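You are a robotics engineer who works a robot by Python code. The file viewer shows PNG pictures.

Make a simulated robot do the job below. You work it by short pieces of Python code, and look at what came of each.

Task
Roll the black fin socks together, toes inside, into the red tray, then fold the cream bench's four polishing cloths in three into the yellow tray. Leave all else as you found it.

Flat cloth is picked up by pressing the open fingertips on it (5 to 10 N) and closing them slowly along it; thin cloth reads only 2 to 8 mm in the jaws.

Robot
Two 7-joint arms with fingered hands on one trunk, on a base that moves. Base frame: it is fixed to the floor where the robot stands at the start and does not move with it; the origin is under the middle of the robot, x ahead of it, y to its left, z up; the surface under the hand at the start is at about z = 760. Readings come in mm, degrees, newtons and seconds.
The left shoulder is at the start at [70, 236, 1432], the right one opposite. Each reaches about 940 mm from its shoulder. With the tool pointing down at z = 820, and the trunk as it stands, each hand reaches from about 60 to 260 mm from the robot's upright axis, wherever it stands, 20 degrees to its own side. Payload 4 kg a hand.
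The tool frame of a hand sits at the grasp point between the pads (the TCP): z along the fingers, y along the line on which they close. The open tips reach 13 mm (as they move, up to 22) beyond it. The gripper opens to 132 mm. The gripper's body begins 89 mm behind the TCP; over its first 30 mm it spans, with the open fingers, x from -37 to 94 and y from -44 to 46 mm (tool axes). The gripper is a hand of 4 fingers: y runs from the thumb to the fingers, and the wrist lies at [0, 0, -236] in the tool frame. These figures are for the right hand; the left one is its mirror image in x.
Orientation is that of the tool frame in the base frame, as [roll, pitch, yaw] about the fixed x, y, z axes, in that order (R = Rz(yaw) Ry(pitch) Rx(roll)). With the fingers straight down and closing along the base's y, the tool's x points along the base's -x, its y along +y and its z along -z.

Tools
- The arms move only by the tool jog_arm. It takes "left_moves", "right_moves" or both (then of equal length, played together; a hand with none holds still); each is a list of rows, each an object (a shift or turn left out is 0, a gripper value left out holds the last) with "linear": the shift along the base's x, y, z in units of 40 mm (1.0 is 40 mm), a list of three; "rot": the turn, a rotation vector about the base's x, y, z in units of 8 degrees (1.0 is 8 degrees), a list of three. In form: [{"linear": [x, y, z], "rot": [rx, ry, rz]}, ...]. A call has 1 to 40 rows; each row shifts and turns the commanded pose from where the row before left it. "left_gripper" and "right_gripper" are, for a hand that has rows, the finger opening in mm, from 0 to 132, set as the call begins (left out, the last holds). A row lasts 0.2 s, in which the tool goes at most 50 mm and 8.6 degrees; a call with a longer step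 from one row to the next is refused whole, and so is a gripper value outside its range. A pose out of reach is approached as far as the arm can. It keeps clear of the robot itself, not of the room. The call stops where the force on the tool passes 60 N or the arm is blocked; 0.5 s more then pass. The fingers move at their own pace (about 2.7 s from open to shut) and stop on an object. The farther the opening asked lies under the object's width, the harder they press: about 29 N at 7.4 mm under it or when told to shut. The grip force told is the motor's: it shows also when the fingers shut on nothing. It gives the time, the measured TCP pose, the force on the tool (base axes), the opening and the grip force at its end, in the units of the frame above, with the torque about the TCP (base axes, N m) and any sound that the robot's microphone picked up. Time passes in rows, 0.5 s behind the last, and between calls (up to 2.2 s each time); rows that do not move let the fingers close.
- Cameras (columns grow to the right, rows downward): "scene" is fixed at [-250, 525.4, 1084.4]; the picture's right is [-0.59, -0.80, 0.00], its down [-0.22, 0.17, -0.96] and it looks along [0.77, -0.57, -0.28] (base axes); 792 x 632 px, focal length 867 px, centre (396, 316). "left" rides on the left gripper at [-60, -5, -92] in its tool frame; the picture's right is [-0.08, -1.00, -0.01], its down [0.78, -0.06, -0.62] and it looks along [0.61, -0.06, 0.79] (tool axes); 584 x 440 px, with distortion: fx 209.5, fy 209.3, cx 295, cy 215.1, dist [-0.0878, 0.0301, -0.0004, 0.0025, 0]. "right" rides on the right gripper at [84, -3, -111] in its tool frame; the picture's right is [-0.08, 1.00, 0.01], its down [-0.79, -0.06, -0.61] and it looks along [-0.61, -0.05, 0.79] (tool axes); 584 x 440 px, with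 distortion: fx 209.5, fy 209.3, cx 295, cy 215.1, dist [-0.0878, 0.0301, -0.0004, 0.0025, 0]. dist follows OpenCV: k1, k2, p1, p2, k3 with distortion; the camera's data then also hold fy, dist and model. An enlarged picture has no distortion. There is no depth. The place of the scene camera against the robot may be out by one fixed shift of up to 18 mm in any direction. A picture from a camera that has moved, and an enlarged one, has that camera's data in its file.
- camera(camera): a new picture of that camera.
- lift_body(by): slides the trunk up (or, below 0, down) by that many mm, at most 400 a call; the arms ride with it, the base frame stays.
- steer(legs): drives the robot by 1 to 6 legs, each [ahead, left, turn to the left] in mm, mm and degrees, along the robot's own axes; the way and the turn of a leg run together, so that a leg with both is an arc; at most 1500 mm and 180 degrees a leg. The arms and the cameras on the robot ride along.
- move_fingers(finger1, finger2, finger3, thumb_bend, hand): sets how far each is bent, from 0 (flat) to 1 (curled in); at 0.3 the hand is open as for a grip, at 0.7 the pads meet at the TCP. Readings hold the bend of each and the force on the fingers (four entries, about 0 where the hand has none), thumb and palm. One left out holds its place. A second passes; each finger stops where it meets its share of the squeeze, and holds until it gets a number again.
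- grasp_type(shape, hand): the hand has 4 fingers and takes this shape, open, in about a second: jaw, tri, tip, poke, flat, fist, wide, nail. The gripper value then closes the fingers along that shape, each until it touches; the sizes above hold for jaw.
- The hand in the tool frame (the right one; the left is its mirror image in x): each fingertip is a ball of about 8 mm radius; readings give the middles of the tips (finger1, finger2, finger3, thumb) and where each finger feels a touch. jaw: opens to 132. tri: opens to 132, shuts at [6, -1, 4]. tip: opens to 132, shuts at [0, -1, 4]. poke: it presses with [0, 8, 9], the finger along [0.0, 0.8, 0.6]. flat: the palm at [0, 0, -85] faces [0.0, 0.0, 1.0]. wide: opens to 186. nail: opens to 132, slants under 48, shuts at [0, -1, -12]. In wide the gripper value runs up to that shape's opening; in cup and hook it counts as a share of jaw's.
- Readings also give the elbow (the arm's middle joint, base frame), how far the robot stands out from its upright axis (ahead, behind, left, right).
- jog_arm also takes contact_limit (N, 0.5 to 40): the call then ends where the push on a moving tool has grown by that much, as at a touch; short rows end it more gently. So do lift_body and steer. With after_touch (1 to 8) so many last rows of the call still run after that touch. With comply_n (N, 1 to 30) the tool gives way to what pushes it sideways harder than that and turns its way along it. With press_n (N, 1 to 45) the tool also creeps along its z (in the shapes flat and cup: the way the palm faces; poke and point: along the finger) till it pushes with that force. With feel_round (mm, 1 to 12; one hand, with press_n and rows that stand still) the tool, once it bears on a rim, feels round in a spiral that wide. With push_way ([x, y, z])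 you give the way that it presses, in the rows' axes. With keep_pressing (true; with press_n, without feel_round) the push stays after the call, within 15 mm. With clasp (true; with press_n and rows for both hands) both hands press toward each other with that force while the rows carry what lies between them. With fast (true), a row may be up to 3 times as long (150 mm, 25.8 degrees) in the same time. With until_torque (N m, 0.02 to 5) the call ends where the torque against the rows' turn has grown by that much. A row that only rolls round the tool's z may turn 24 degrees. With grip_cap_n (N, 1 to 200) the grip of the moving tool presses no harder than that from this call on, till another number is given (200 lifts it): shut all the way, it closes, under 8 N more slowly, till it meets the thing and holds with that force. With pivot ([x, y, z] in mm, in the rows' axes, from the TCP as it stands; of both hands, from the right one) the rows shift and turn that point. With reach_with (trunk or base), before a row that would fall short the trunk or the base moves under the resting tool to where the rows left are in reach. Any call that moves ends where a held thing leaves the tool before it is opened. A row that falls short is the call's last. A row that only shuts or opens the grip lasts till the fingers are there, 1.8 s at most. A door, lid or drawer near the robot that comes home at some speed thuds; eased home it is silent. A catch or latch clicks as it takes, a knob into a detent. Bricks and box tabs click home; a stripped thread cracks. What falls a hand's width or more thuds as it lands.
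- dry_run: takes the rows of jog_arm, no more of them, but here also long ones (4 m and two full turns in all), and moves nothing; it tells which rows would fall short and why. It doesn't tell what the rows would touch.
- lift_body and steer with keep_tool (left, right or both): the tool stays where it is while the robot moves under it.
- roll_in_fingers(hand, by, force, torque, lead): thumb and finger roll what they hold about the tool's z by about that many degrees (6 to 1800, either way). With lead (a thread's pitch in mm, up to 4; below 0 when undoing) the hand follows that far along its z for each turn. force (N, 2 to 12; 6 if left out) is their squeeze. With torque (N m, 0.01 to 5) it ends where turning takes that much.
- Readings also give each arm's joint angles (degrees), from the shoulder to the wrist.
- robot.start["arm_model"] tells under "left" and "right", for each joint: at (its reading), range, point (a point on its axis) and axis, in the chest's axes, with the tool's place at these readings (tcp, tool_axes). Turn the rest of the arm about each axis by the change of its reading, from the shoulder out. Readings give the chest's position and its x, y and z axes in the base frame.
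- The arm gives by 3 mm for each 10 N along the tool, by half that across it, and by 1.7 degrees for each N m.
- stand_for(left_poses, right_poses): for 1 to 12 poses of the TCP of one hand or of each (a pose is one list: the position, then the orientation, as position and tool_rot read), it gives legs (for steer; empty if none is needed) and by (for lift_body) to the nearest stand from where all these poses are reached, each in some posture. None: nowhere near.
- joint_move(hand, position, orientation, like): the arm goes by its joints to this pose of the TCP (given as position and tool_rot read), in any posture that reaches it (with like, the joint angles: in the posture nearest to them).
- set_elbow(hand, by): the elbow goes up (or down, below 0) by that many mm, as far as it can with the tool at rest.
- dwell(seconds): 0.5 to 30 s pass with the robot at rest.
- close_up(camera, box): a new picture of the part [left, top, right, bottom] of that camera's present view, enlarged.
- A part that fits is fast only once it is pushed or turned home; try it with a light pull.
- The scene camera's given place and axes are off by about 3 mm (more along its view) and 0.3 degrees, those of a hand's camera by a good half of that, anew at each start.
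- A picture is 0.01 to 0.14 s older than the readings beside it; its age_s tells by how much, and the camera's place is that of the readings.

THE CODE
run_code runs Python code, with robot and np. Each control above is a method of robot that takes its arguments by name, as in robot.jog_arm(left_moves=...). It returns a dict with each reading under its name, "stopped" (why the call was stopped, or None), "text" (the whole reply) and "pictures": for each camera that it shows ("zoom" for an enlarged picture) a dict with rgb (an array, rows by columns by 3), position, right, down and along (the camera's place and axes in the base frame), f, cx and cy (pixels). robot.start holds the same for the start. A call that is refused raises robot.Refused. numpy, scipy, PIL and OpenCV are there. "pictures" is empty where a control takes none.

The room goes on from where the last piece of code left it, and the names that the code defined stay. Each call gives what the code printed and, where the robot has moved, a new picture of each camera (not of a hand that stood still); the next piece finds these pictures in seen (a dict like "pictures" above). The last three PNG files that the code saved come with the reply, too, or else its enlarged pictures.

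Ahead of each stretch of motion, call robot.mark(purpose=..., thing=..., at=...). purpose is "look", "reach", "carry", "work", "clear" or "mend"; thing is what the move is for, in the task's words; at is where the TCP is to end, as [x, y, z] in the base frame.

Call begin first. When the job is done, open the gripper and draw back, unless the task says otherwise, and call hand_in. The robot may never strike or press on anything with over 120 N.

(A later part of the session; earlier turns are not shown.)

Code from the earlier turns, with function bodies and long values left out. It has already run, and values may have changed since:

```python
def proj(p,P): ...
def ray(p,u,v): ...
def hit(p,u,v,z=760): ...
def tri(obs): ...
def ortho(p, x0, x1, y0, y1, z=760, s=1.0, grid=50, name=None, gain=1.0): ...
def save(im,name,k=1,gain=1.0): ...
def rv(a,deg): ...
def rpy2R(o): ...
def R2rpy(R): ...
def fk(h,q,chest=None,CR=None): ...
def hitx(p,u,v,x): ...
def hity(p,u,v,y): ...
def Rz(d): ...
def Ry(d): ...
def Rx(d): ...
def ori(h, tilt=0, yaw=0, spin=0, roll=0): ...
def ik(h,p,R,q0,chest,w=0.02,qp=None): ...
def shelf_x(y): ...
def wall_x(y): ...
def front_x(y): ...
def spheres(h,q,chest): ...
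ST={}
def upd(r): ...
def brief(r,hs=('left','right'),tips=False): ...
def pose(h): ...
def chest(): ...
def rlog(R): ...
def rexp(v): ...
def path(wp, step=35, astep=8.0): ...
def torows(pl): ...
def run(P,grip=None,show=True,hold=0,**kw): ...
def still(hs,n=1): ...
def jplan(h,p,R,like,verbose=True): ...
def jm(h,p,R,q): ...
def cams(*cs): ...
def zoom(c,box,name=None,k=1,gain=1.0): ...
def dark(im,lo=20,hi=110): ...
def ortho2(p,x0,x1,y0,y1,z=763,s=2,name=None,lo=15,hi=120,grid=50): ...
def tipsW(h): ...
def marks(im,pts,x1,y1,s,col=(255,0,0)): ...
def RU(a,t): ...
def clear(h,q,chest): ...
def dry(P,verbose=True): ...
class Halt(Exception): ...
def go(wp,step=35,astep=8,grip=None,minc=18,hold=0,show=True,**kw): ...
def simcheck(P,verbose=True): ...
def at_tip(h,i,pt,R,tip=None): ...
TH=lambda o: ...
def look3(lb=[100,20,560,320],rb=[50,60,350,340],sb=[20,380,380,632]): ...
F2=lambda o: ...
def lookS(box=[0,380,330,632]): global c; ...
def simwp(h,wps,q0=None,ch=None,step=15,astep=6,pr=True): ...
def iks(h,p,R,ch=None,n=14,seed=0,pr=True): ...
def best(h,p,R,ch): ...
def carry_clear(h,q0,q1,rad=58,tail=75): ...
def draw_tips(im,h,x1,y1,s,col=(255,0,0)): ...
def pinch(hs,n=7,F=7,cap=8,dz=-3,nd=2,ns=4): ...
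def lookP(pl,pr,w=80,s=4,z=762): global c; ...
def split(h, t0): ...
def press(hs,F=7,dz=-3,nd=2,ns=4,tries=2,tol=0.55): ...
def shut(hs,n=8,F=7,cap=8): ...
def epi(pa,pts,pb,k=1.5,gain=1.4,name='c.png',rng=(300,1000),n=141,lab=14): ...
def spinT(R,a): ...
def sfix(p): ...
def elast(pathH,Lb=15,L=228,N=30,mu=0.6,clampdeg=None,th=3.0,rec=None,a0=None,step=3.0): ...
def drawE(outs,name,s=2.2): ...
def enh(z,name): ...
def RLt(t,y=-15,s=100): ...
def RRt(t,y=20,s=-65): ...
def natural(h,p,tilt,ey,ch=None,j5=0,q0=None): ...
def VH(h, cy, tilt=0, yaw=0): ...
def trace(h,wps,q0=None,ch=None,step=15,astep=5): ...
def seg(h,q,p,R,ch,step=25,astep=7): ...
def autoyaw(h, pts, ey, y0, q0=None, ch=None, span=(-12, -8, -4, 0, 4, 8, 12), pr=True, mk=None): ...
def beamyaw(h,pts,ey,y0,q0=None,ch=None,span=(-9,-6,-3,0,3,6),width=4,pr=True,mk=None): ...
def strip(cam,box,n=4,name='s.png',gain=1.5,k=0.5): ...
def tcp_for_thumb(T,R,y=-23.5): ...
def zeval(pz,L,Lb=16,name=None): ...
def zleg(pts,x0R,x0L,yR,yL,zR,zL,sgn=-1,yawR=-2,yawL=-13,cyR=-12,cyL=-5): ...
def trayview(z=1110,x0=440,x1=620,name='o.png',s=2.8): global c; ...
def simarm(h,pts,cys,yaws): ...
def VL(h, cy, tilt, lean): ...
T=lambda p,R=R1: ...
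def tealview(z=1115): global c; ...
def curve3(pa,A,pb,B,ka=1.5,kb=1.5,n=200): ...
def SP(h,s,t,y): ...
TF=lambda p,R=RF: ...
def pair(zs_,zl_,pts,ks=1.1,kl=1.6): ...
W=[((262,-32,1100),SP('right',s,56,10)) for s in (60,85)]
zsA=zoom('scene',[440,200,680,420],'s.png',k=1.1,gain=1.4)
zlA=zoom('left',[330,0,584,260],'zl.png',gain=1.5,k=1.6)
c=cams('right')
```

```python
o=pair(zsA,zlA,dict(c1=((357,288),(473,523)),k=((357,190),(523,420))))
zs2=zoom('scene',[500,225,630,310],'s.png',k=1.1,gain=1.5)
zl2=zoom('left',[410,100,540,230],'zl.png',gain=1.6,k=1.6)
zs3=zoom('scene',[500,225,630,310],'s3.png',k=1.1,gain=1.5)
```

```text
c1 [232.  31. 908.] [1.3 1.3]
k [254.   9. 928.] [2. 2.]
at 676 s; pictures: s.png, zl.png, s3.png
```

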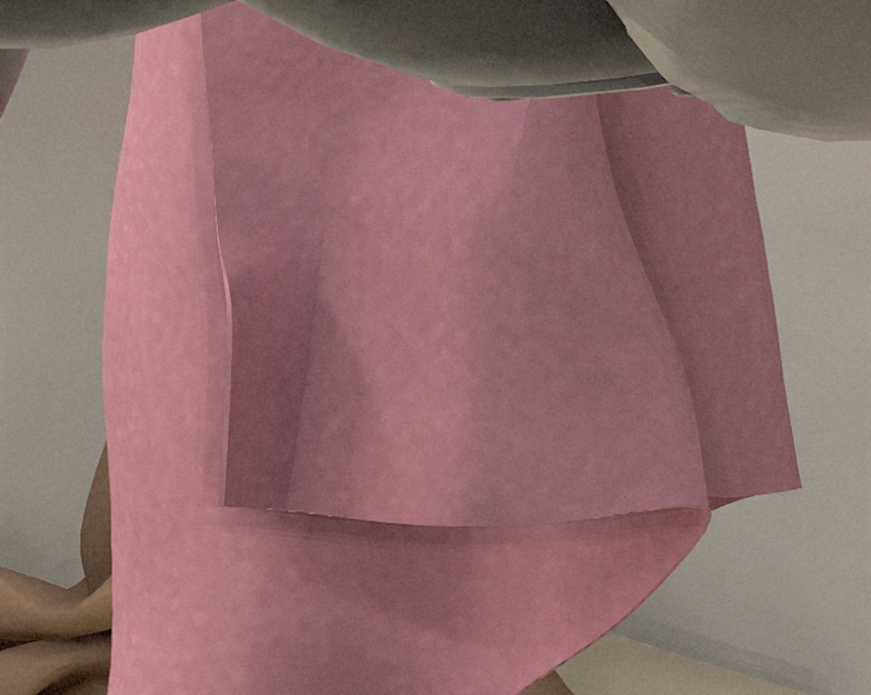

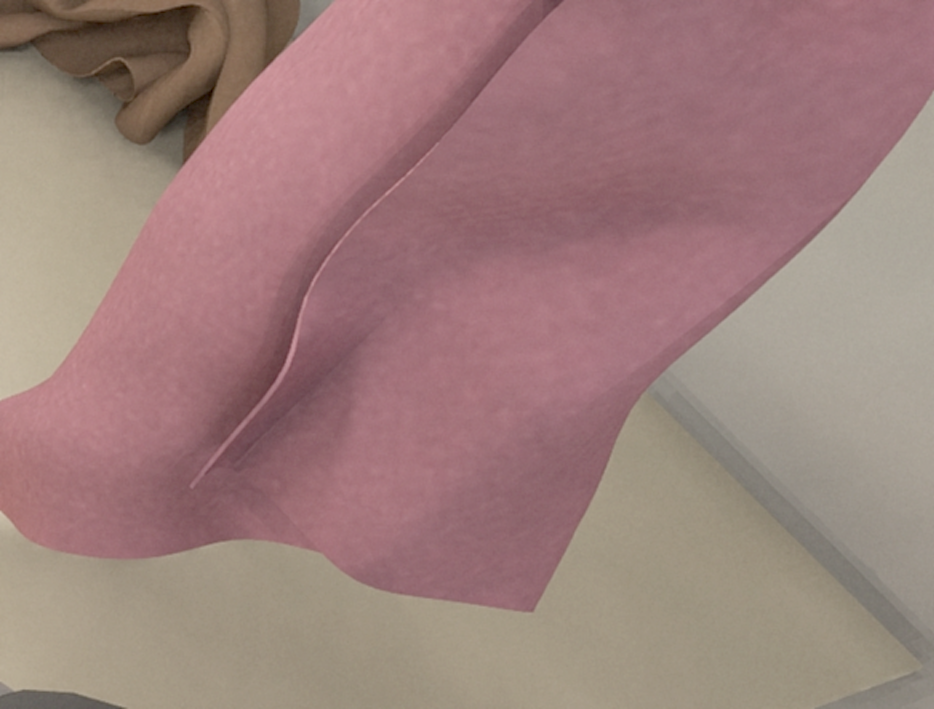

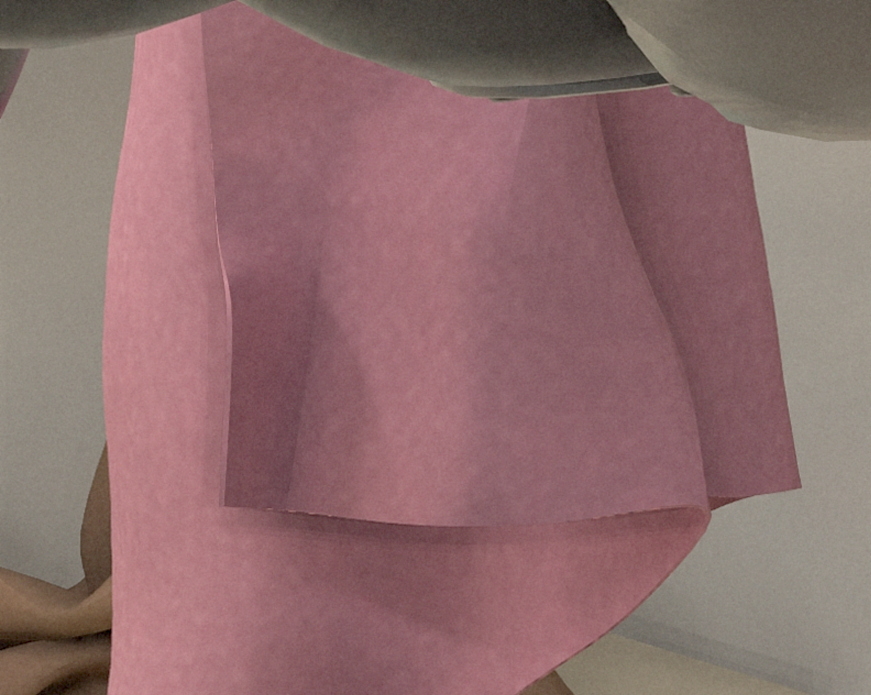

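```python
o=pair(zs2,zl2,dict(c1=((224,506),(192,487)),base=((288,512),(236,465)),fold=((705,510),(533,611))))
E=curve3(zl2,[(192,487),(240,428),(285,372),(300,320),(330,258),(390,190),(440,140)],sfix(zs2),[(224,520),(224,506),(229,400),(231,320),(222,260),(214,170),(203,20)],ka=1.6,kb=1.1)
print(pose('left')[0])
```

```text
c1 [236.  31. 906.] [0. 0.]
base [238.  16. 903.] [0.4 0.4]
fold [196. -10. 908.] [0.5 0.5]
[236.  31. 907.] 0.0
[239.  27. 918.] 0.0
[241.  25. 928.] 0.0
[247.  20. 932.] 0.0
[252.  17. 939.] 0.0
[252.  19. 953.] 0.0
[251.  22. 962.] 0.0
[240.5 169.8 949.8]
at 676 s; pictures: none, as the robot has not moved
```

```python
RG=ori('left',66,-66); zg=RG[:,2]; pG=np.array([244,22,918.])
W=[(pG-42*np.array([zg[0],zg[1],0])/np.hypot(*zg[:2])+[0,0,6],RG)]
print(trace('left',W+[(pG,RG)]))
robot.mark(purpose='reach',thing='pink polishing cloth',at=[244,22,918])
r=go({'left':W},step=20,astep=6,grip={'left':26},hold=2)
zl2=zoom('left',[200,110,380,270],'zl.png',gain=1.6,k=1.6)
c=cams('left','right','scene'); print(proj(c['scene'],[236,31,906]),proj(c['left'],[236,31,906]),proj(c['right'],[236,31,906]))
```

```text
[(array([ -2.,   8., -16.,  85., -50., -13.,  88.]), np.float64(0.0), 330, 395, 395), (array([  2.,   4., -19.,  80., -46., -14.,  85.]), np.float64(0.0), 369, 386, 369)]
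left rows 8 end q [ -2.   8. -16.  85. -50. -13.  88.] maxerr 0.0 min clear (57, 'fore-scenecam', 6)
left p [226.5, 60.4, 924.6] o [180.0, 66.4, 114.1] F [0.1, 0.5, 0.7] open 25.9 g 0.1 q [-2.4, 8.3, -15.9, 85.9, -49.4, -12.5, 88.0] ff [0.1, 0.1, 0.1, 0.0, 0.0, 0.1]
t 678.4 chest [-243.2, 119.6, 1453.5] base [-243.7, 117.3, 0.1]
[529.3 292.8] [288.2 176. ] [437.5 209.7]
at 679 s; pictures: scene, left, zl.png
```

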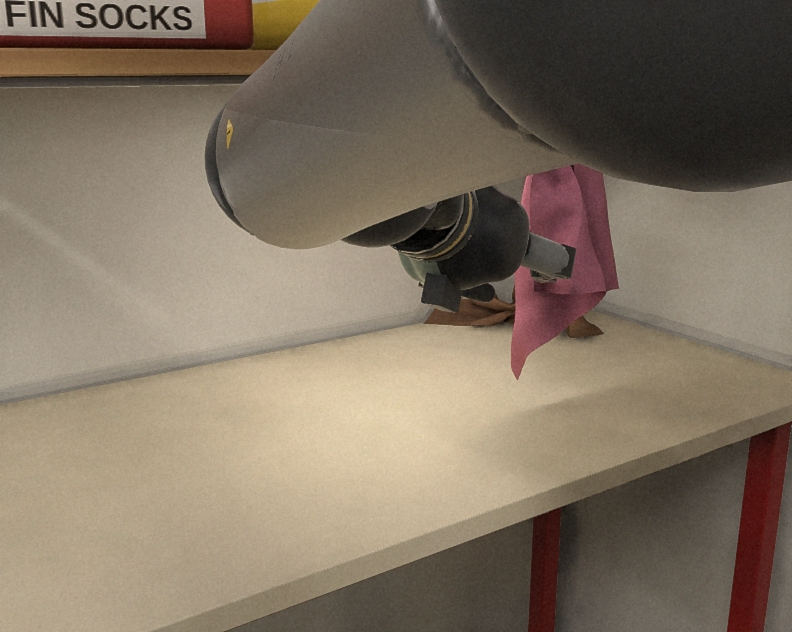

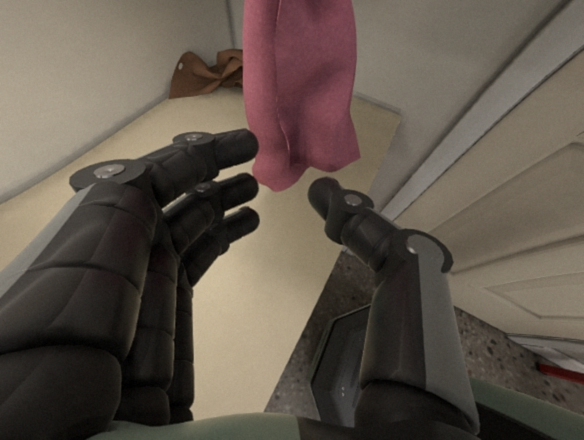

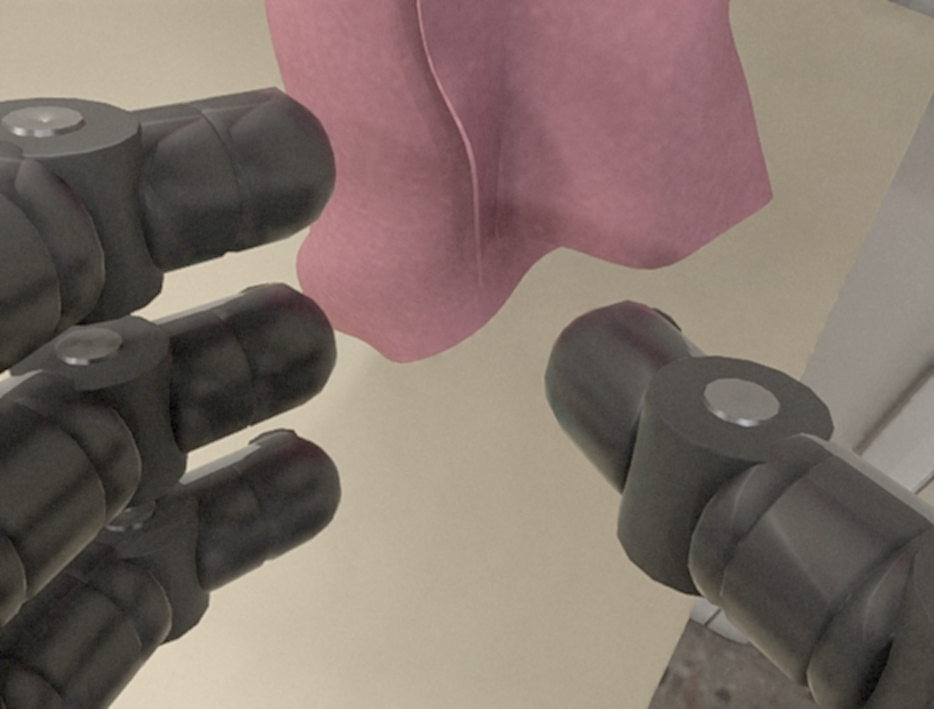

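```python
X,e=tri([(zlA,473/1.6,523/1.6),(zl2,482/1.6,285/1.6)]); print(X.round(1),e)
X2,e=tri([(sfix(zs2),224/1.1,506/1.1),(zl2,482/1.6,285/1.6)]); print(X2.round(1),e)
C=(X+X2)/2; ctc=C+[3,-12,11]
pG=ctc-RG@np.array([0,-3,4.]); print(pG.round(1))
r=go({'left':[(pG,RG)]},step=9,hold=2)
print(tipsW('left').round())
zl2=zoom('left',[200,110,380,270],'zl.png',gain=1.6,k=1.6)
zs2=zoom('scene',[490,225,620,330],'s.png',k=1.1,gain=1.5)
```

```text
[232.8  27.8 907.1] [0.7354761331794021, 0.7354761331793938]
[234.4  29.5 907.2] [1.714544980099418, 1.714544980099441]
[237.8  21.2 919.7]
left rows 5 end q [  1.   4. -19.  81. -46. -14.  86.] maxerr 0.0 min clear (76, 'fore-scenecam', 1)
left p [238.7, 20.7, 919.3] o [179.9, 65.7, 113.9] F [0.2, 0.5, 0.0] open 25.9 g 0.0 q [0.5, 4.3, -18.9, 81.6, -45.9, -14.8, 85.7] ff [0.0, 0.0, 0.0, 0.1, 0.0, 0.1]
t 680.2 chest [-242.3, 119.1, 1453.5] base [-243.7, 117.3, 0.1]
[[263.  16. 938.]
 [260.  25. 918.]
 [256.  34. 896.]
 [220.   8. 917.]]
at 681 s; pictures: scene, left, zl.png, s.png
```

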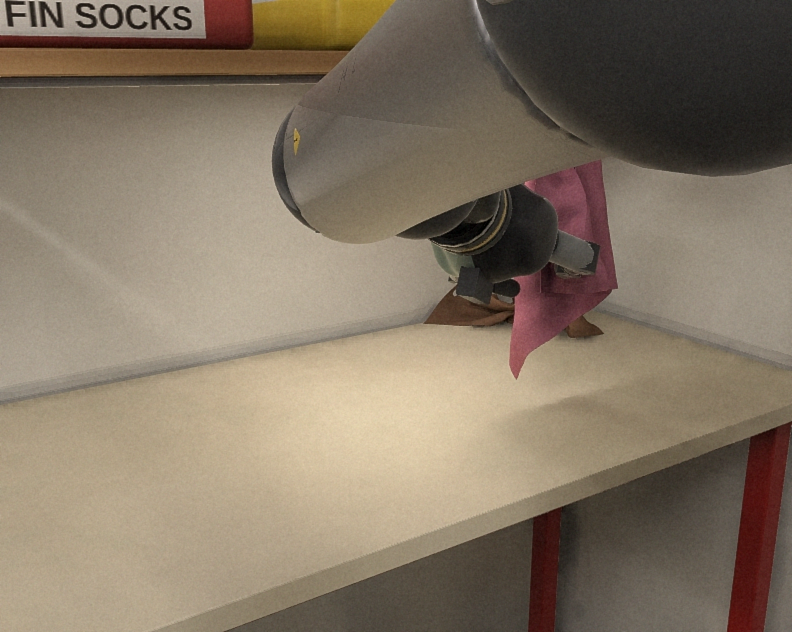

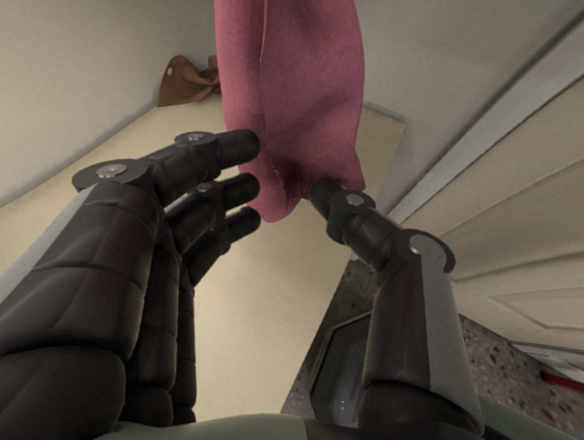

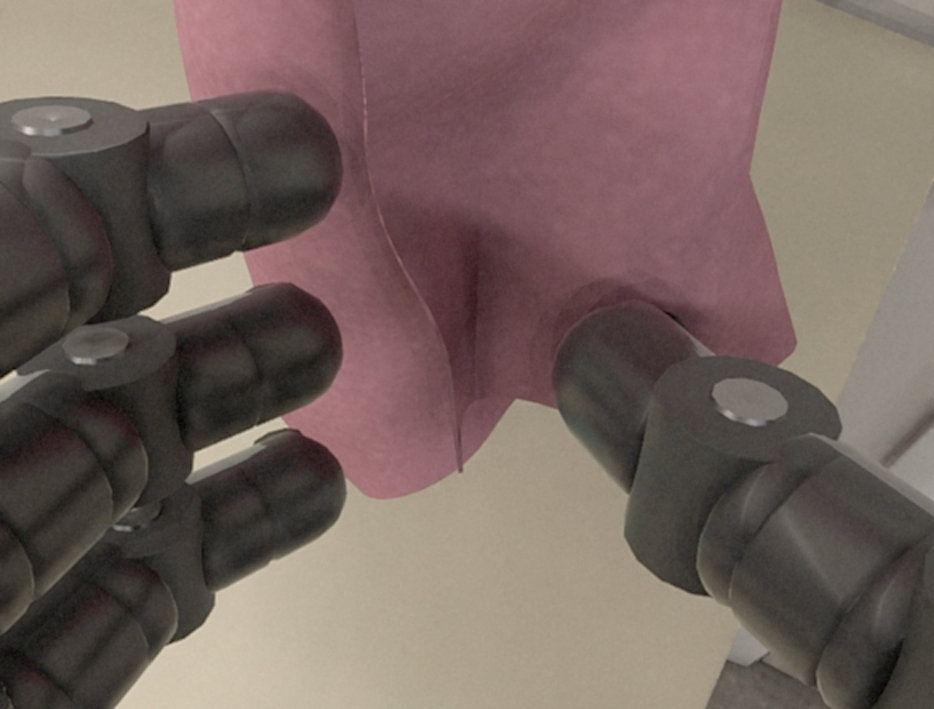

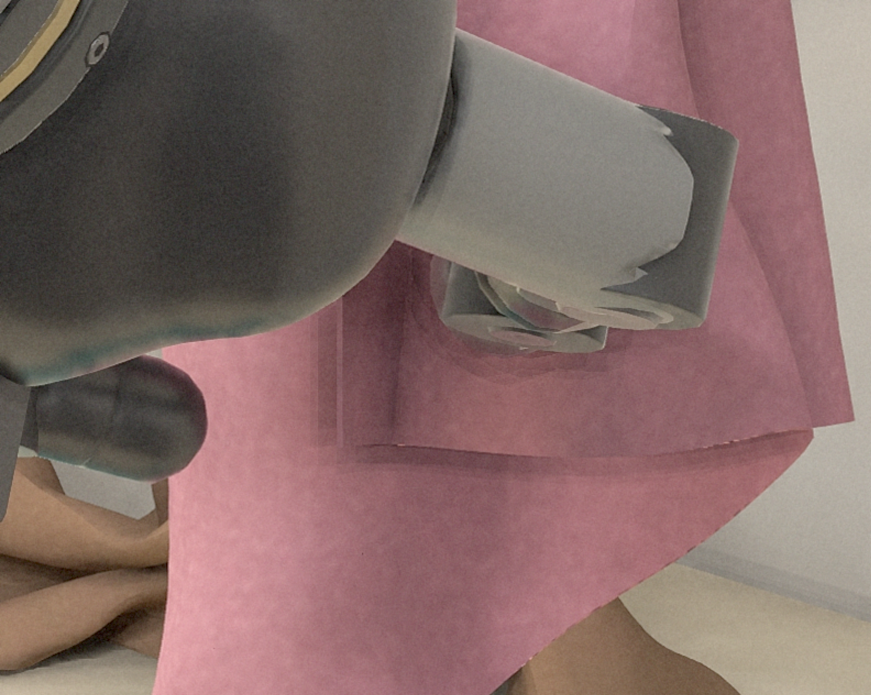

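```python
X,e=tri([(sfix(zs2),340/1.1,442/1.1),(zl2,461/1.6,472/1.6)]); p,R=pose('left'); print(X.round(1),e,(R.T@(X-p)).round(1))
E=curve3(zl2,[(455,400),(440,340),(410,280),(380,215)],sfix(zs2),[(340,460),(340,442),(342,300),(340,200),(330,50)],ka=1.6,kb=1.1); print(((E-p)@R).round())
```

```text
[234.1  22.5 905.2] [0.9423804665863923, 0.9423804665863451] [14.3 -3.5  2.6]
[234.  26. 930.] 0.0
[237.  22. 934.] 0.0
[246.  13. 929.] 0.0
[256.   3. 925.] 0.0
[[ -7.  -3. -10.]
 [-13.  -1.  -8.]
 [-13.   4.   5.]
 [-15.   8.  19.]]
at 681 s; pictures: none, as the robot has not moved
```

```python
hz=np.array([R[0,2],R[1,2],0]); hz/=np.linalg.norm(hz)
r=go({'left':[(p+6.5*hz+5*R[:,1]+[0,0,0.5],R)]},step=5,grip={'left':16},show=False)
r=upd(robot.jog_arm(**still(['left'],5),left_gripper=0,grip_cap_n=10)); brief(r,['left'],tips=True)
zl2=zoom('left',[200,110,380,270],'zl.png',gain=1.6,k=1.6)
zs2=zoom('scene',[490,225,620,330],'s.png',k=1.1,gain=1.5)
```

```text
left p [245.5, 16.9, 919.8] o [179.9, 65.7, 113.9] F [0.1, 0.5, 0.6] open 0.0 g 9.9 q [1.6, 3.8, -19.1, 80.3, -45.8, -14.8, 85.6] ff [0.1, 0.0, 0.1, 0.1, 0.0, 0.1]
   tips [[-23.2, -1.3, 4.5], [1.0, 7.9, 7.6], [23.1, 0.2, 3.7], [0.4, -4.7, 3.9]] [0.73, 0.69, 0.73, 0.7] jaw
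t 682.9 chest [-242.4, 119.2, 1453.5] base [-243.7, 117.3, 0.1]
at 684 s; pictures: scene, left, zl.png, s.png
```

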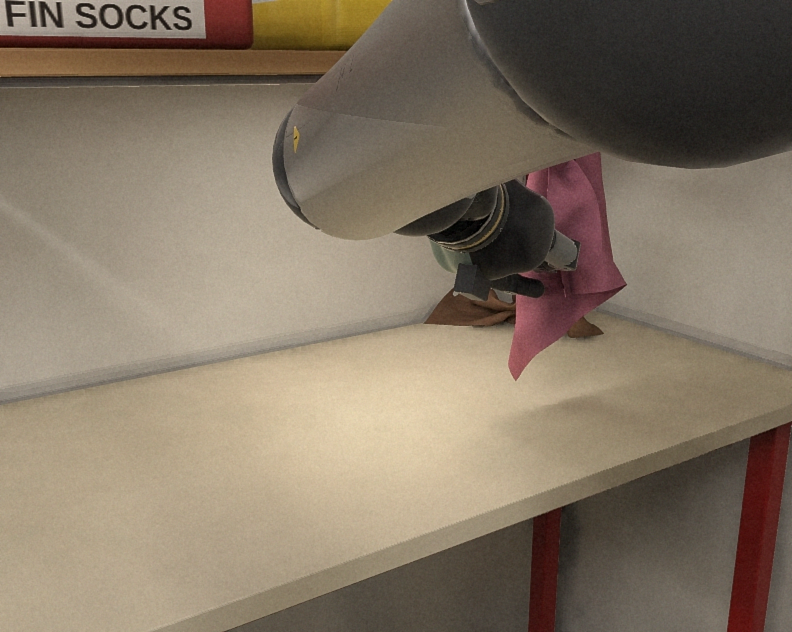

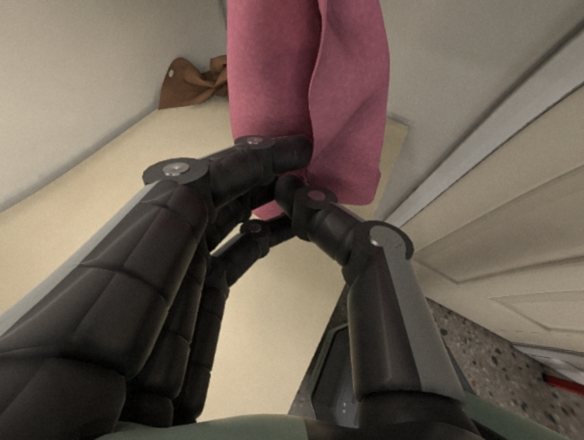

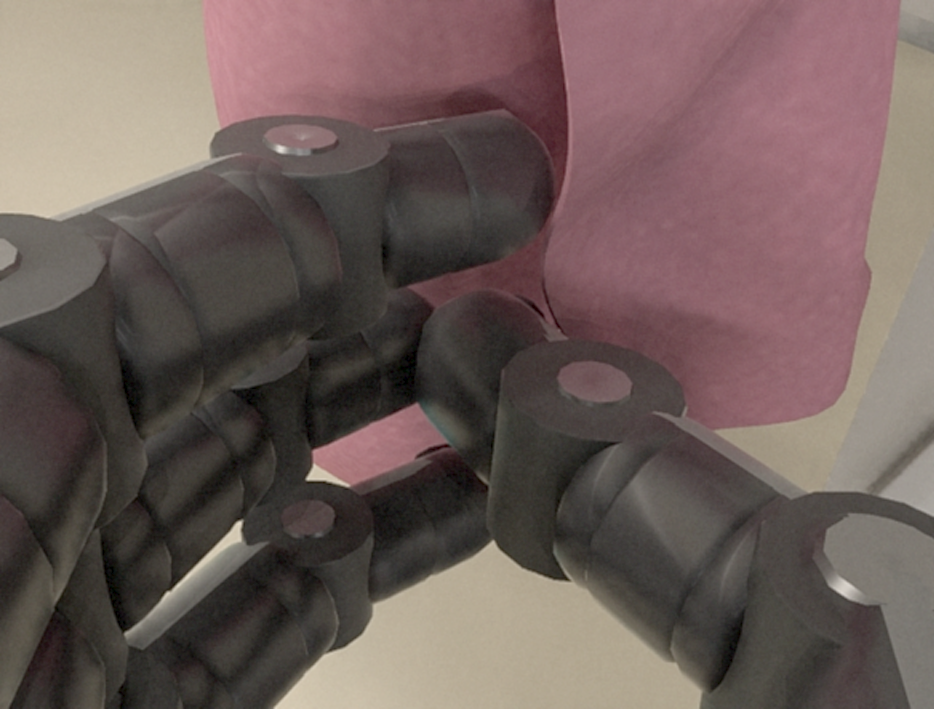

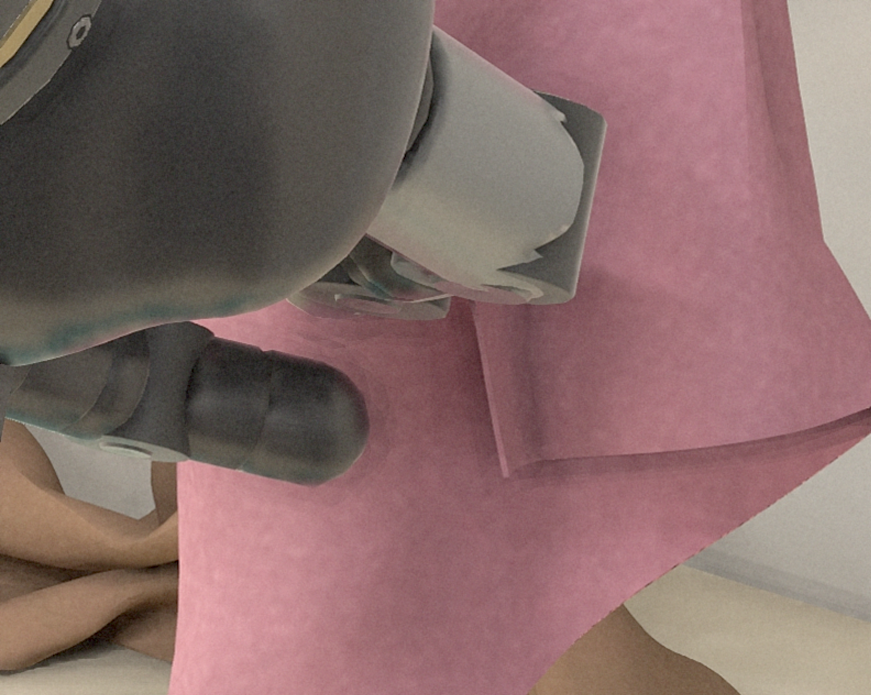

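```python
p,R=pose('left'); RG2=ori('left',74,-78)
robot.mark(purpose='mend',thing='pink polishing cloth',at=[236,52,916])
r=go({'left':[((236,52,916),RG2)]},step=10,astep=4,grip={'left':22},hold=0)
r=upd(robot.move_fingers(hand='left',finger1=0.40,finger3=0.45,finger2=0.58,thumb_bend=0.69)); r=upd(robot.dwell(seconds=1.0)); brief(r,['left'],tips=True)
zl2=zoom('left',[200,110,380,270],'zl.png',gain=1.6,k=1.6)
zs2=zoom('scene',[490,225,620,330],'s.png',k=1.1,gain=1.5)
```

```text
left rows 4 end q [ 11.   9. -20.  64. -61.   4.  80.] maxerr 0.0 min clear (108, 'fore-scenecam', 1)
left p [235.9, 52.3, 916.2] o [179.9, 74.2, 101.7] F [0.2, 0.1, 0.7] open 22.2 g 0.1 q [11.2, 9.5, -19.5, 64.4, -61.3, 3.9, 80.2] ff [0.0, 0.0, 0.0, 0.0, 0.0, 0.0]
t 685.1 chest [-242.0, 119.5, 1453.5] base [-243.7, 117.3, 0.1]
left p [236.0, 52.2, 916.0] o [180.0, 74.2, 101.8] F [0.2, 0.3, 0.3] open 56.6 g 0.0 q [11.2, 9.5, -19.5, 64.4, -61.3, 3.9, 80.2] ff [0.1, 0.1, 0.0, 0.0, 0.0, 0.1]
   tips [[-23.7, 56.1, 5.5], [-0.2, 30.4, 4.9], [22.9, 49.3, 5.6], [0.0, -11.5, 2.8]] [0.41, 0.57, 0.45, 0.68] fingers
t 687.5 chest [-242.0, 119.5, 1453.5] base [-243.7, 117.3, 0.1]
at 688 s; pictures: scene, left, zl.png, s.png
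```

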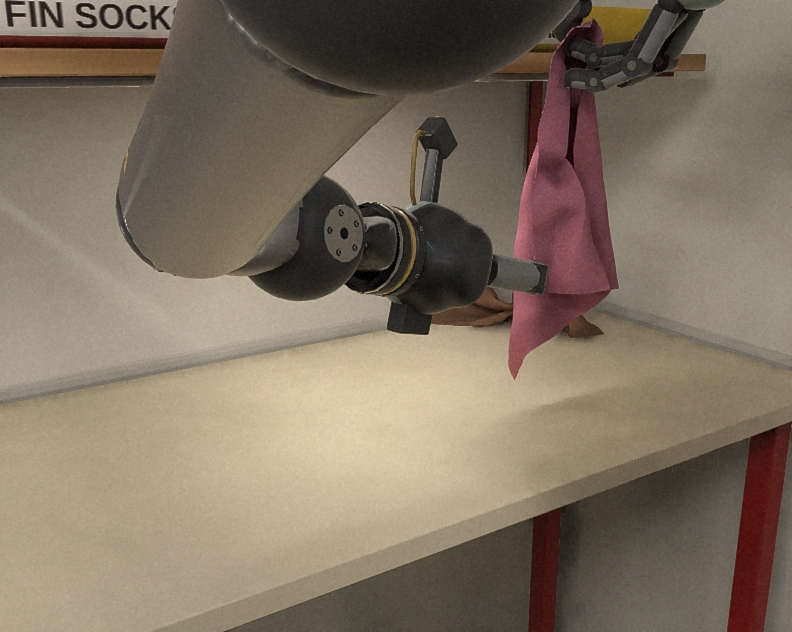

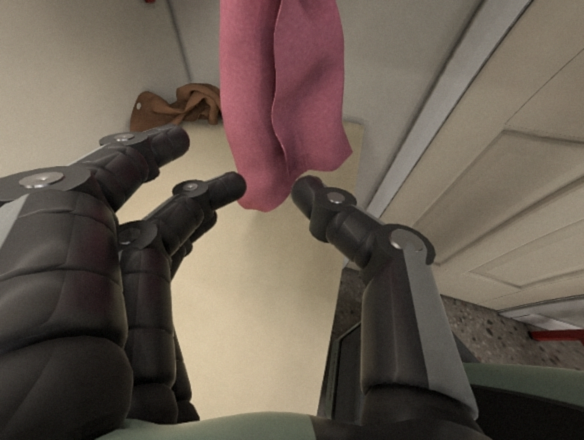

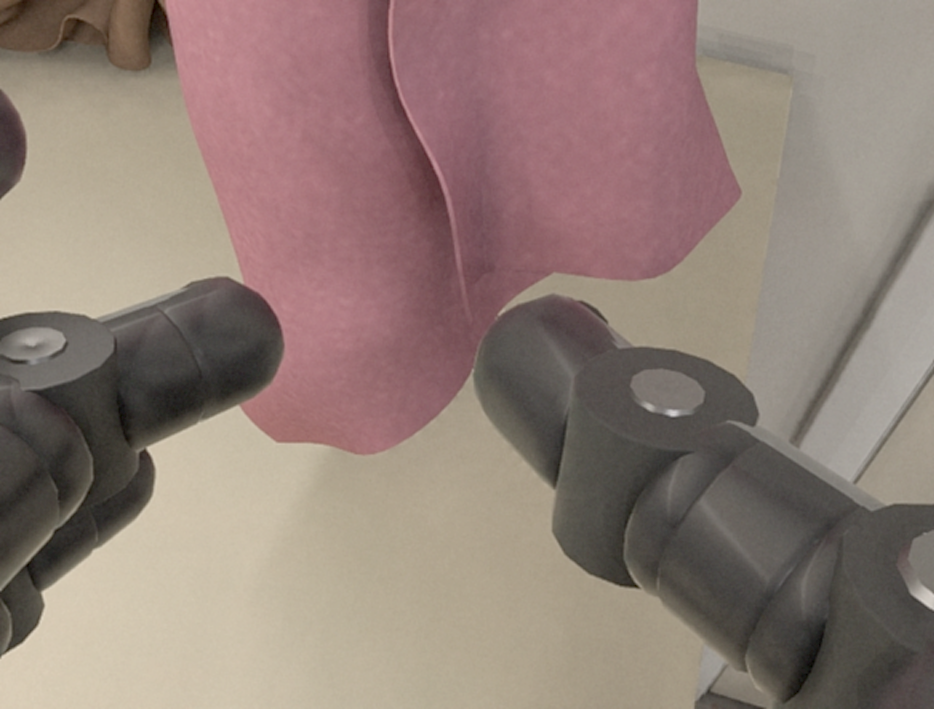

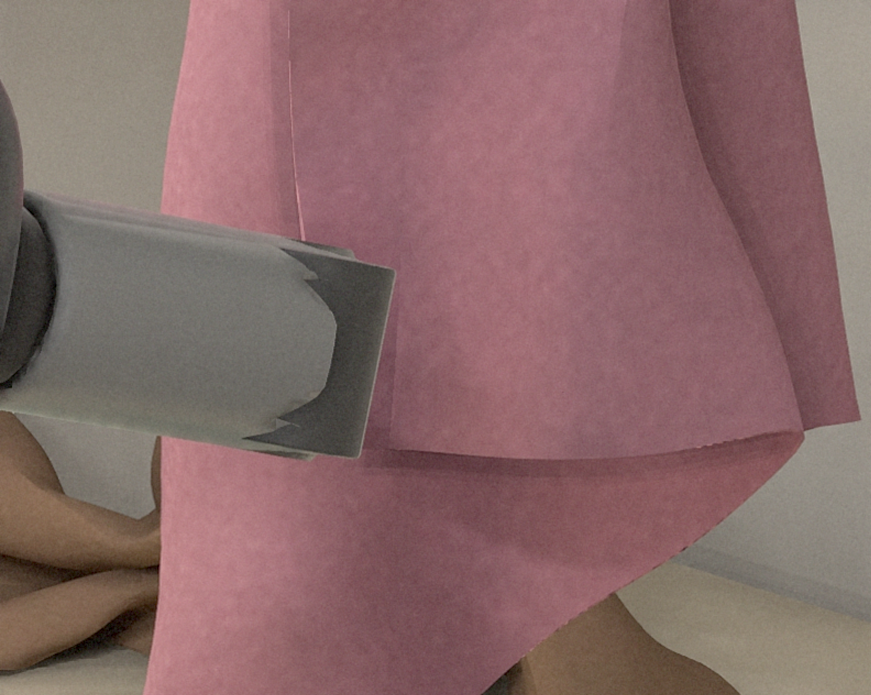

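```python
print(hit(zl2,470/1.6,322/1.6,907).round(1))
p,R=pose('left'); th=np.array(ST['left_fingertips'][3])
T1=np.array([223.5,30,918.5])-R@th; T2=np.array([226,11.5,919])-R@th
robot.mark(purpose='reach',thing='pink polishing cloth',at=[float(v) for v in T2.round()])
r=go({'left':[(T1,R),(T2,R)]},step=[9,6],hold=1); print(tipsW('left').round())
zl2=zoom('left',[200,110,380,270],'zl.png',gain=1.6,k=1.6)
zs2=zoom('scene',[490,225,620,330],'s.png',k=1.1,gain=1.5)
```

```text
[237.4  29.8 907. ]
left rows 6 end q [ 12.   6. -21.  63. -59.   2.  80.] maxerr 0.0 min clear (128, 'fore-scenecam', 1)
left p [236.2, 16.1, 919.8] o [180.0, 74.2, 101.8] F [0.4, 0.1, 0.0] open 57.4 g 0.1 q [11.5, 6.2, -21.1, 64.2, -58.7, 1.5, 80.3] ff [0.0, 0.0, 0.0, 0.0, 0.0, 0.1]
t 689.1 chest [-242.0, 119.2, 1453.5] base [-243.7, 117.3, 0.1]
[[294.  17. 940.]
 [267.  18. 919.]
 [284.  27. 896.]
 [225.  11. 919.]]
at 689 s; pictures: scene, left, zl.png, s.png
```

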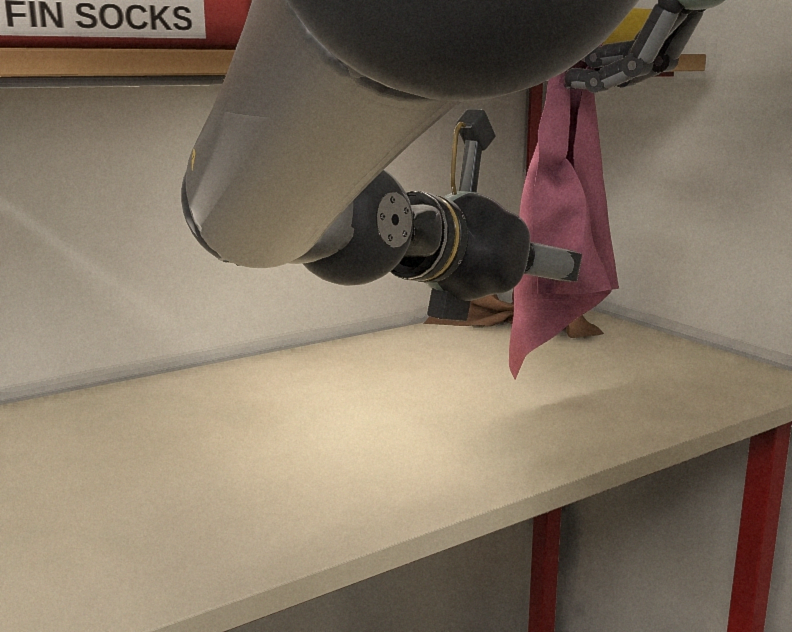

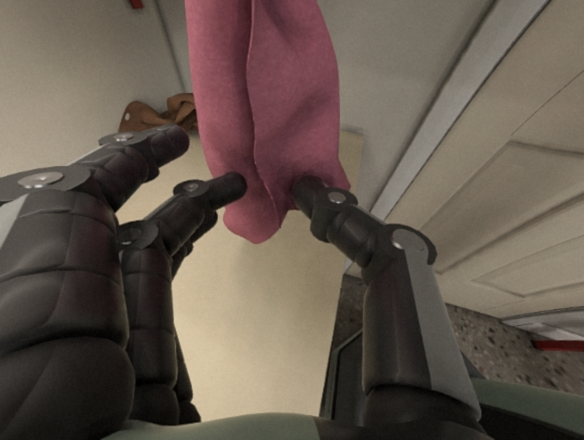

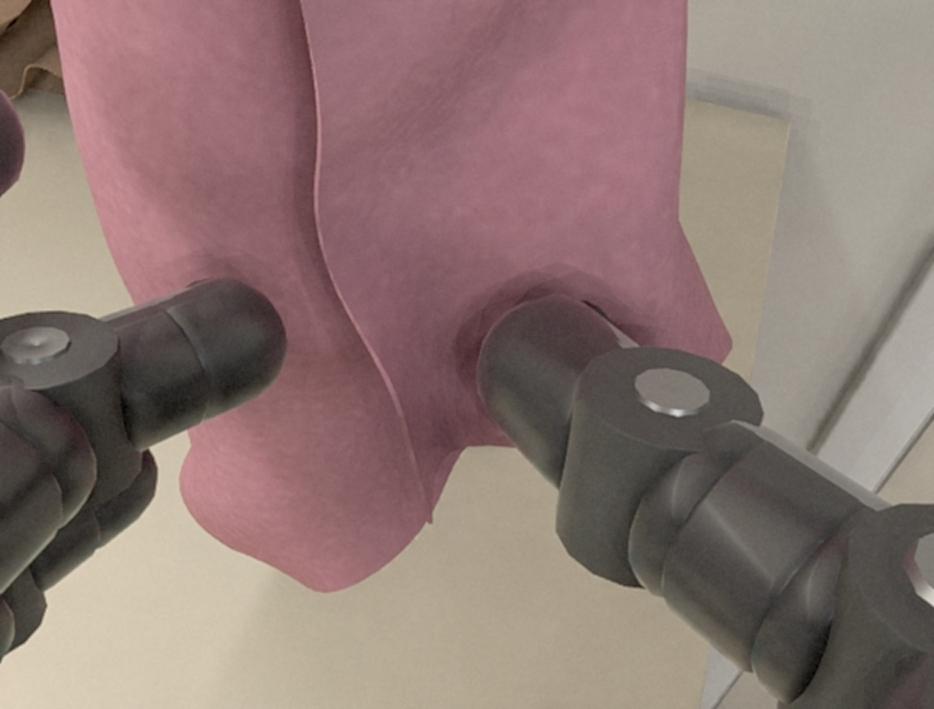

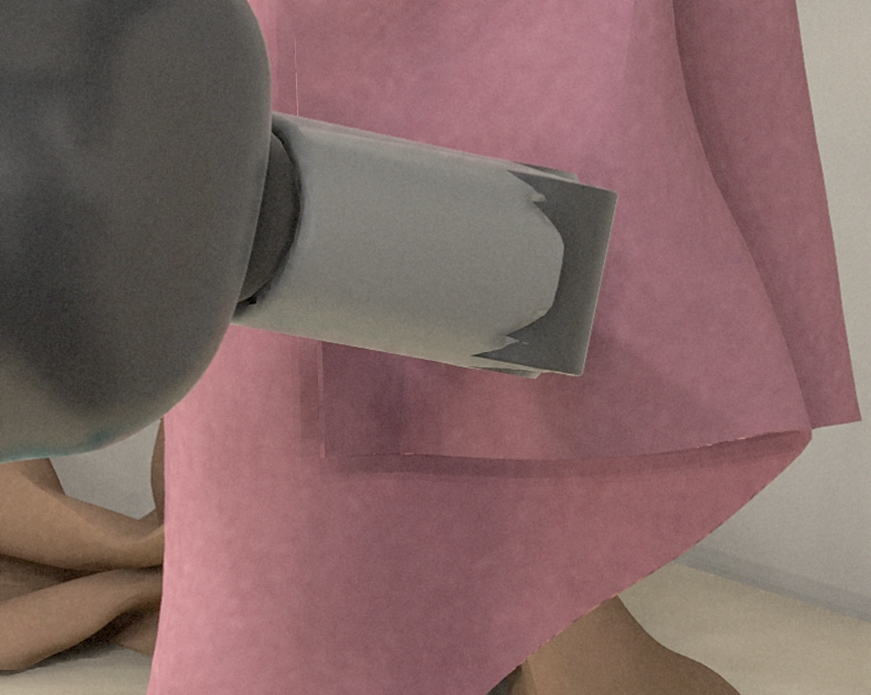

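```python
X,e=tri([(sfix(zs2),323/1.1,457/1.1),(zl2,431/1.6,523/1.6)]); p,R=pose('left'); print(X.round(1),e,(R.T@(X-p)).round(1))
r=upd(robot.move_fingers(hand='left',finger2=0.77,thumb_bend=0.715)); r=upd(robot.dwell(seconds=1.0)); brief(r,['left'],tips=True)
zl2=zoom('left',[200,110,380,270],'zl.png',gain=1.6,k=1.6)
zs2=zoom('scene',[490,225,620,330],'s.png',k=1.1,gain=1.5)
```

```text
[235.7  24.5 903.1] [0.3519770799141073, 0.3519770799140697] [18.3  1.3 -3.5]
left p [236.2, 16.4, 919.9] o [180.0, 74.2, 101.8] F [0.1, 0.3, 0.2] open 55.2 g 0.1 q [11.5, 6.2, -21.0, 64.2, -58.7, 1.5, 80.3] ff [0.0, 0.1, 0.0, 0.0, 0.1, 0.1]
   tips [[-22.9, 56.7, 5.2], [-0.2, 8.5, 0.6], [22.9, 49.3, 5.6], [-0.2, -8.4, 2.9]] [0.4, 0.71, 0.45, 0.7] fingers
t 691.5 chest [-242.0, 119.3, 1453.5] base [-243.7, 117.3, 0.1]
at 692 s; pictures: scene, zl.png, s.png
```

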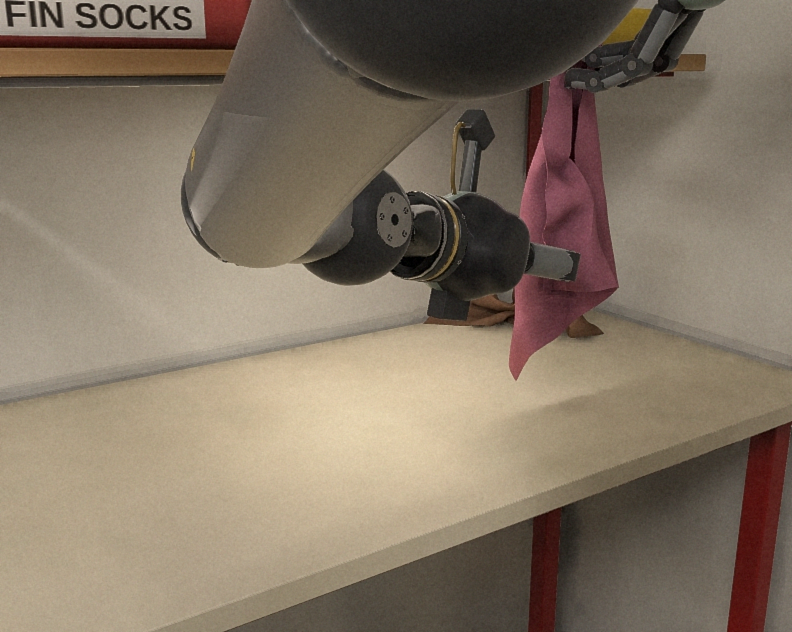

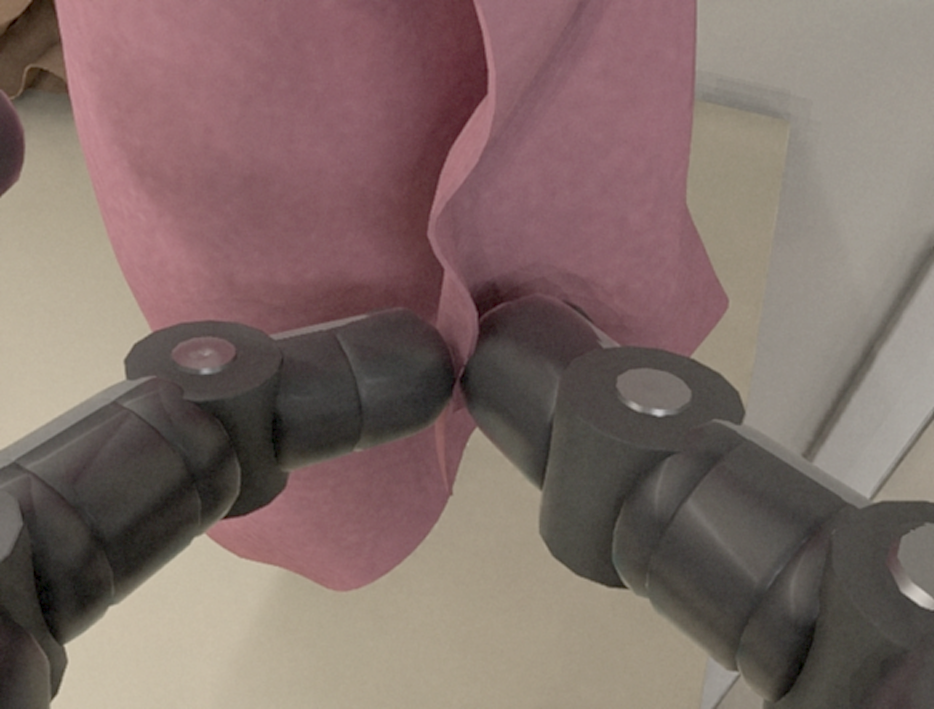

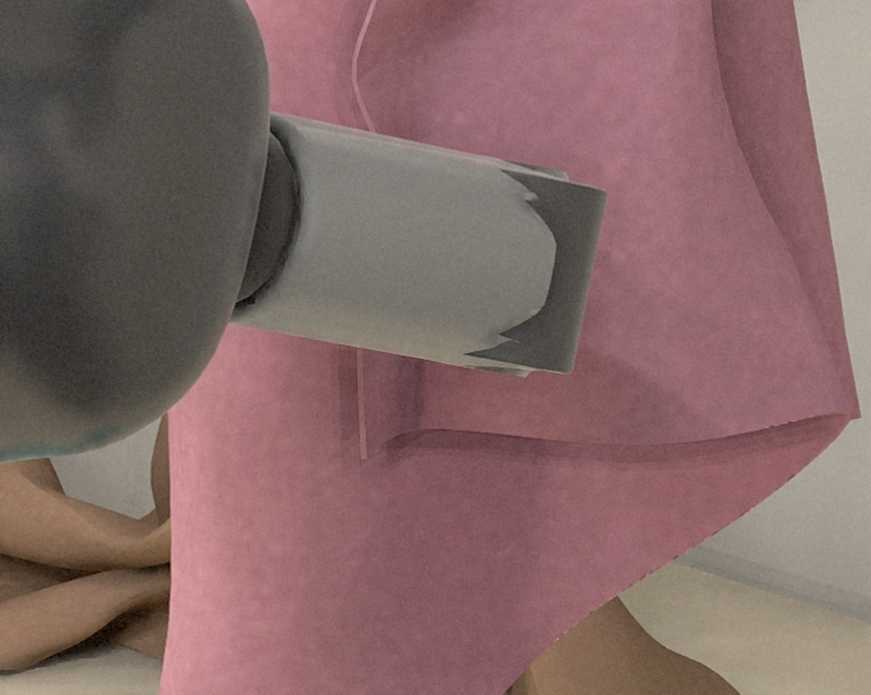

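```python
def RH(h,cy,t,y): return spinT(VH(h,cy,t,y),180)
print(np.degrees(np.linalg.norm(rlog(RH('right',15,56,10)@pose('right')[1].T))))
ptsR=[((260,-45,1100),17,56),((258,-70,1100),20,56),((255,-100,1104),22,57),((252,-119,1108),24,58)]
WR=beamyaw('right',ptsR,-150,10,span=(-6,-3,0,3),mk=RH)
Rl0=pose('left')[1]; best=None
for yw in (-15,-22,-30):
    Rl1=VH('left',-8,58,yw); w=rlog(Rl1@Rl0.T)
    WL=[(np.array(p,float),rexp(w*f)@Rl0) for p,f in (((238,48,945),0.15),((242,75,995),0.45),((248,82,1060),0.75),((255,74,1122),1))]
    print(yw,trace('left',WL)); print([round(np.linalg.norm(a[0]-b[0])) for a,b in zip(WL,WR)])
```

```text
0.3044106759320965
right [ 260.  -45. 1100.] 56 10 [-22.  -5.  -3. 135.  -8. -57. 169.] 0.0 -83 -83 -83 (154, 'cam-rwall')
right [ 258.  -70. 1100.] 56 7 [-23.  -3.  -1. 136.  -7. -57. 167.] 0.0 -98 -98 -98 (135, 'cam-rwall')
right [ 255. -100. 1104.] 57 4 [-24.  -0.   2. 137. -10. -55. 167.] 0.0 -116 -107 -116 (112, 'cam-rwall')
right [ 252. -119. 1108.] 58 1 [-25.   0.   3. 137.  -6. -54. 162.] 0.0 -120 -120 -120 (100, 'cam-rwall')
-15 [(array([  5.,  10., -19.,  83., -54., -10.,  82.]), np.float64(0.0), 390, 406, 406), (array([ -3.,  13., -23., 107., -40., -34.,  75.]), np.float64(0.0), 411, 424, 424), (array([ -2.,  16., -41., 121.,   2., -56.,  42.]), np.float64(0.0), 423, 433, 433), (array([ 13.,   7., -69., 120.,  77., -57., -21.]), np.float64(0.0), 365, 435, 365)]
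[182, 180, 187, 194]
-22 [(array([  5.,  10., -19.,  82., -55.,  -9.,  82.]), np.float64(0.0), 390, 406, 406), (array([ -3.,  14., -21., 106., -43., -30.,  76.]), np.float64(0.0), 411, 425, 425), (array([ -4.,  14., -33., 121., -14., -52.,  52.]), np.float64(0.0), 423, 425, 425), (array([ 10.,  13., -63., 124.,  55., -61.,  -0.]), np.float64(0.0), 405, 429, 405)]
[182, 180, 187, 194]
-30 [(array([  5.,  10., -19.,  81., -56.,  -8.,  82.]), np.float64(0.0), 390, 406, 406), (array([ -2.,  14., -20., 103., -46., -26.,  78.]), np.float64(0.0), 412, 427, 427), (array([ -4.,  14., -26., 119., -29., -47.,  63.]), np.float64(0.0), 425, 427, 425), (array([  4.,  17., -49., 126.,  17., -61.,  29.]), np.float64(0.0), 422, 431, 431)]
[182, 180, 187, 194]
at 692 s; pictures: none, as the robot has not moved
```

```python
Rl1=VH('left',-8,60,-27); w=rlog(Rl1@Rl0.T)
WL=[(np.array(p,float),rexp(w*f)@Rl0) for p,f in (((240,44,945),0.17),((246,70,995),0.47),((254,78,1060),0.77),((262,72,1122),1))]
P=path({'left':WL,'right':WR},14,5); print(simcheck(P))
robot.mark(purpose='work',thing='pink polishing cloth',at=[262,72,1122])
r=go({'left':WL[:2],'right':WR[:2]},step=12,astep=5,minc=10,hold=1); print(ST['left_fingertips'])
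zl2=zoom('left',[200,110,380,270],'zl.png',gain=1.6,k=1.6)
```

```text
left rows 18 end q [  2.  13. -50. 125.  28. -58.  15.] maxerr 0.0 min clear (42, 'fore-scenecam', 13)
right rows 18 end q [-25.   0.   3. 137.  -6. -54. 162.] maxerr 0.0 min clear (100, 'cam-rwall', 18)
42
left rows 9 end q [ -2.  13. -21. 104. -42. -28.  75.] maxerr 0.0 min clear (51, 'fore-scenecam', 9)
right rows 9 end q [-23.  -3.  -1. 136.  -7. -57. 167.] maxerr 0.0 min clear (135, 'cam-rwall', 9)
left p [245.7, 70.5, 994.9] o [138.4, 48.6, 72.5] F [0.4, 0.1, -0.1] open 55.9 g 0.0 q [-2.4, 13.0, -21.2, 104.2, -42.0, -28.1, 74.7] ff [0.0, 0.0, 0.0, 0.0, 0.0, 0.0]
right p [258.3, -69.7, 1100.1] o [-124.9, -10.9, -75.5] F [0.4, -0.1, -0.3] open 32.5 g 0.0 q [-22.7, -6.7, 0.6, 135.7, -9.3, -57.5, 164.0] ff [0.1, 0.1, 0.0, 0.0, 0.0, 0.0]
t 693.9 chest [-242.5, 119.5, 1453.6] base [-243.7, 117.3, 0.1]
[[-22.9, 56.7, 5.2], [0.2, 7.2, 0.8], [22.9, 49.3, 5.6], [0.3, -9.9, 3.7]]
at 694 s; pictures: scene, right, left, zl.png
```

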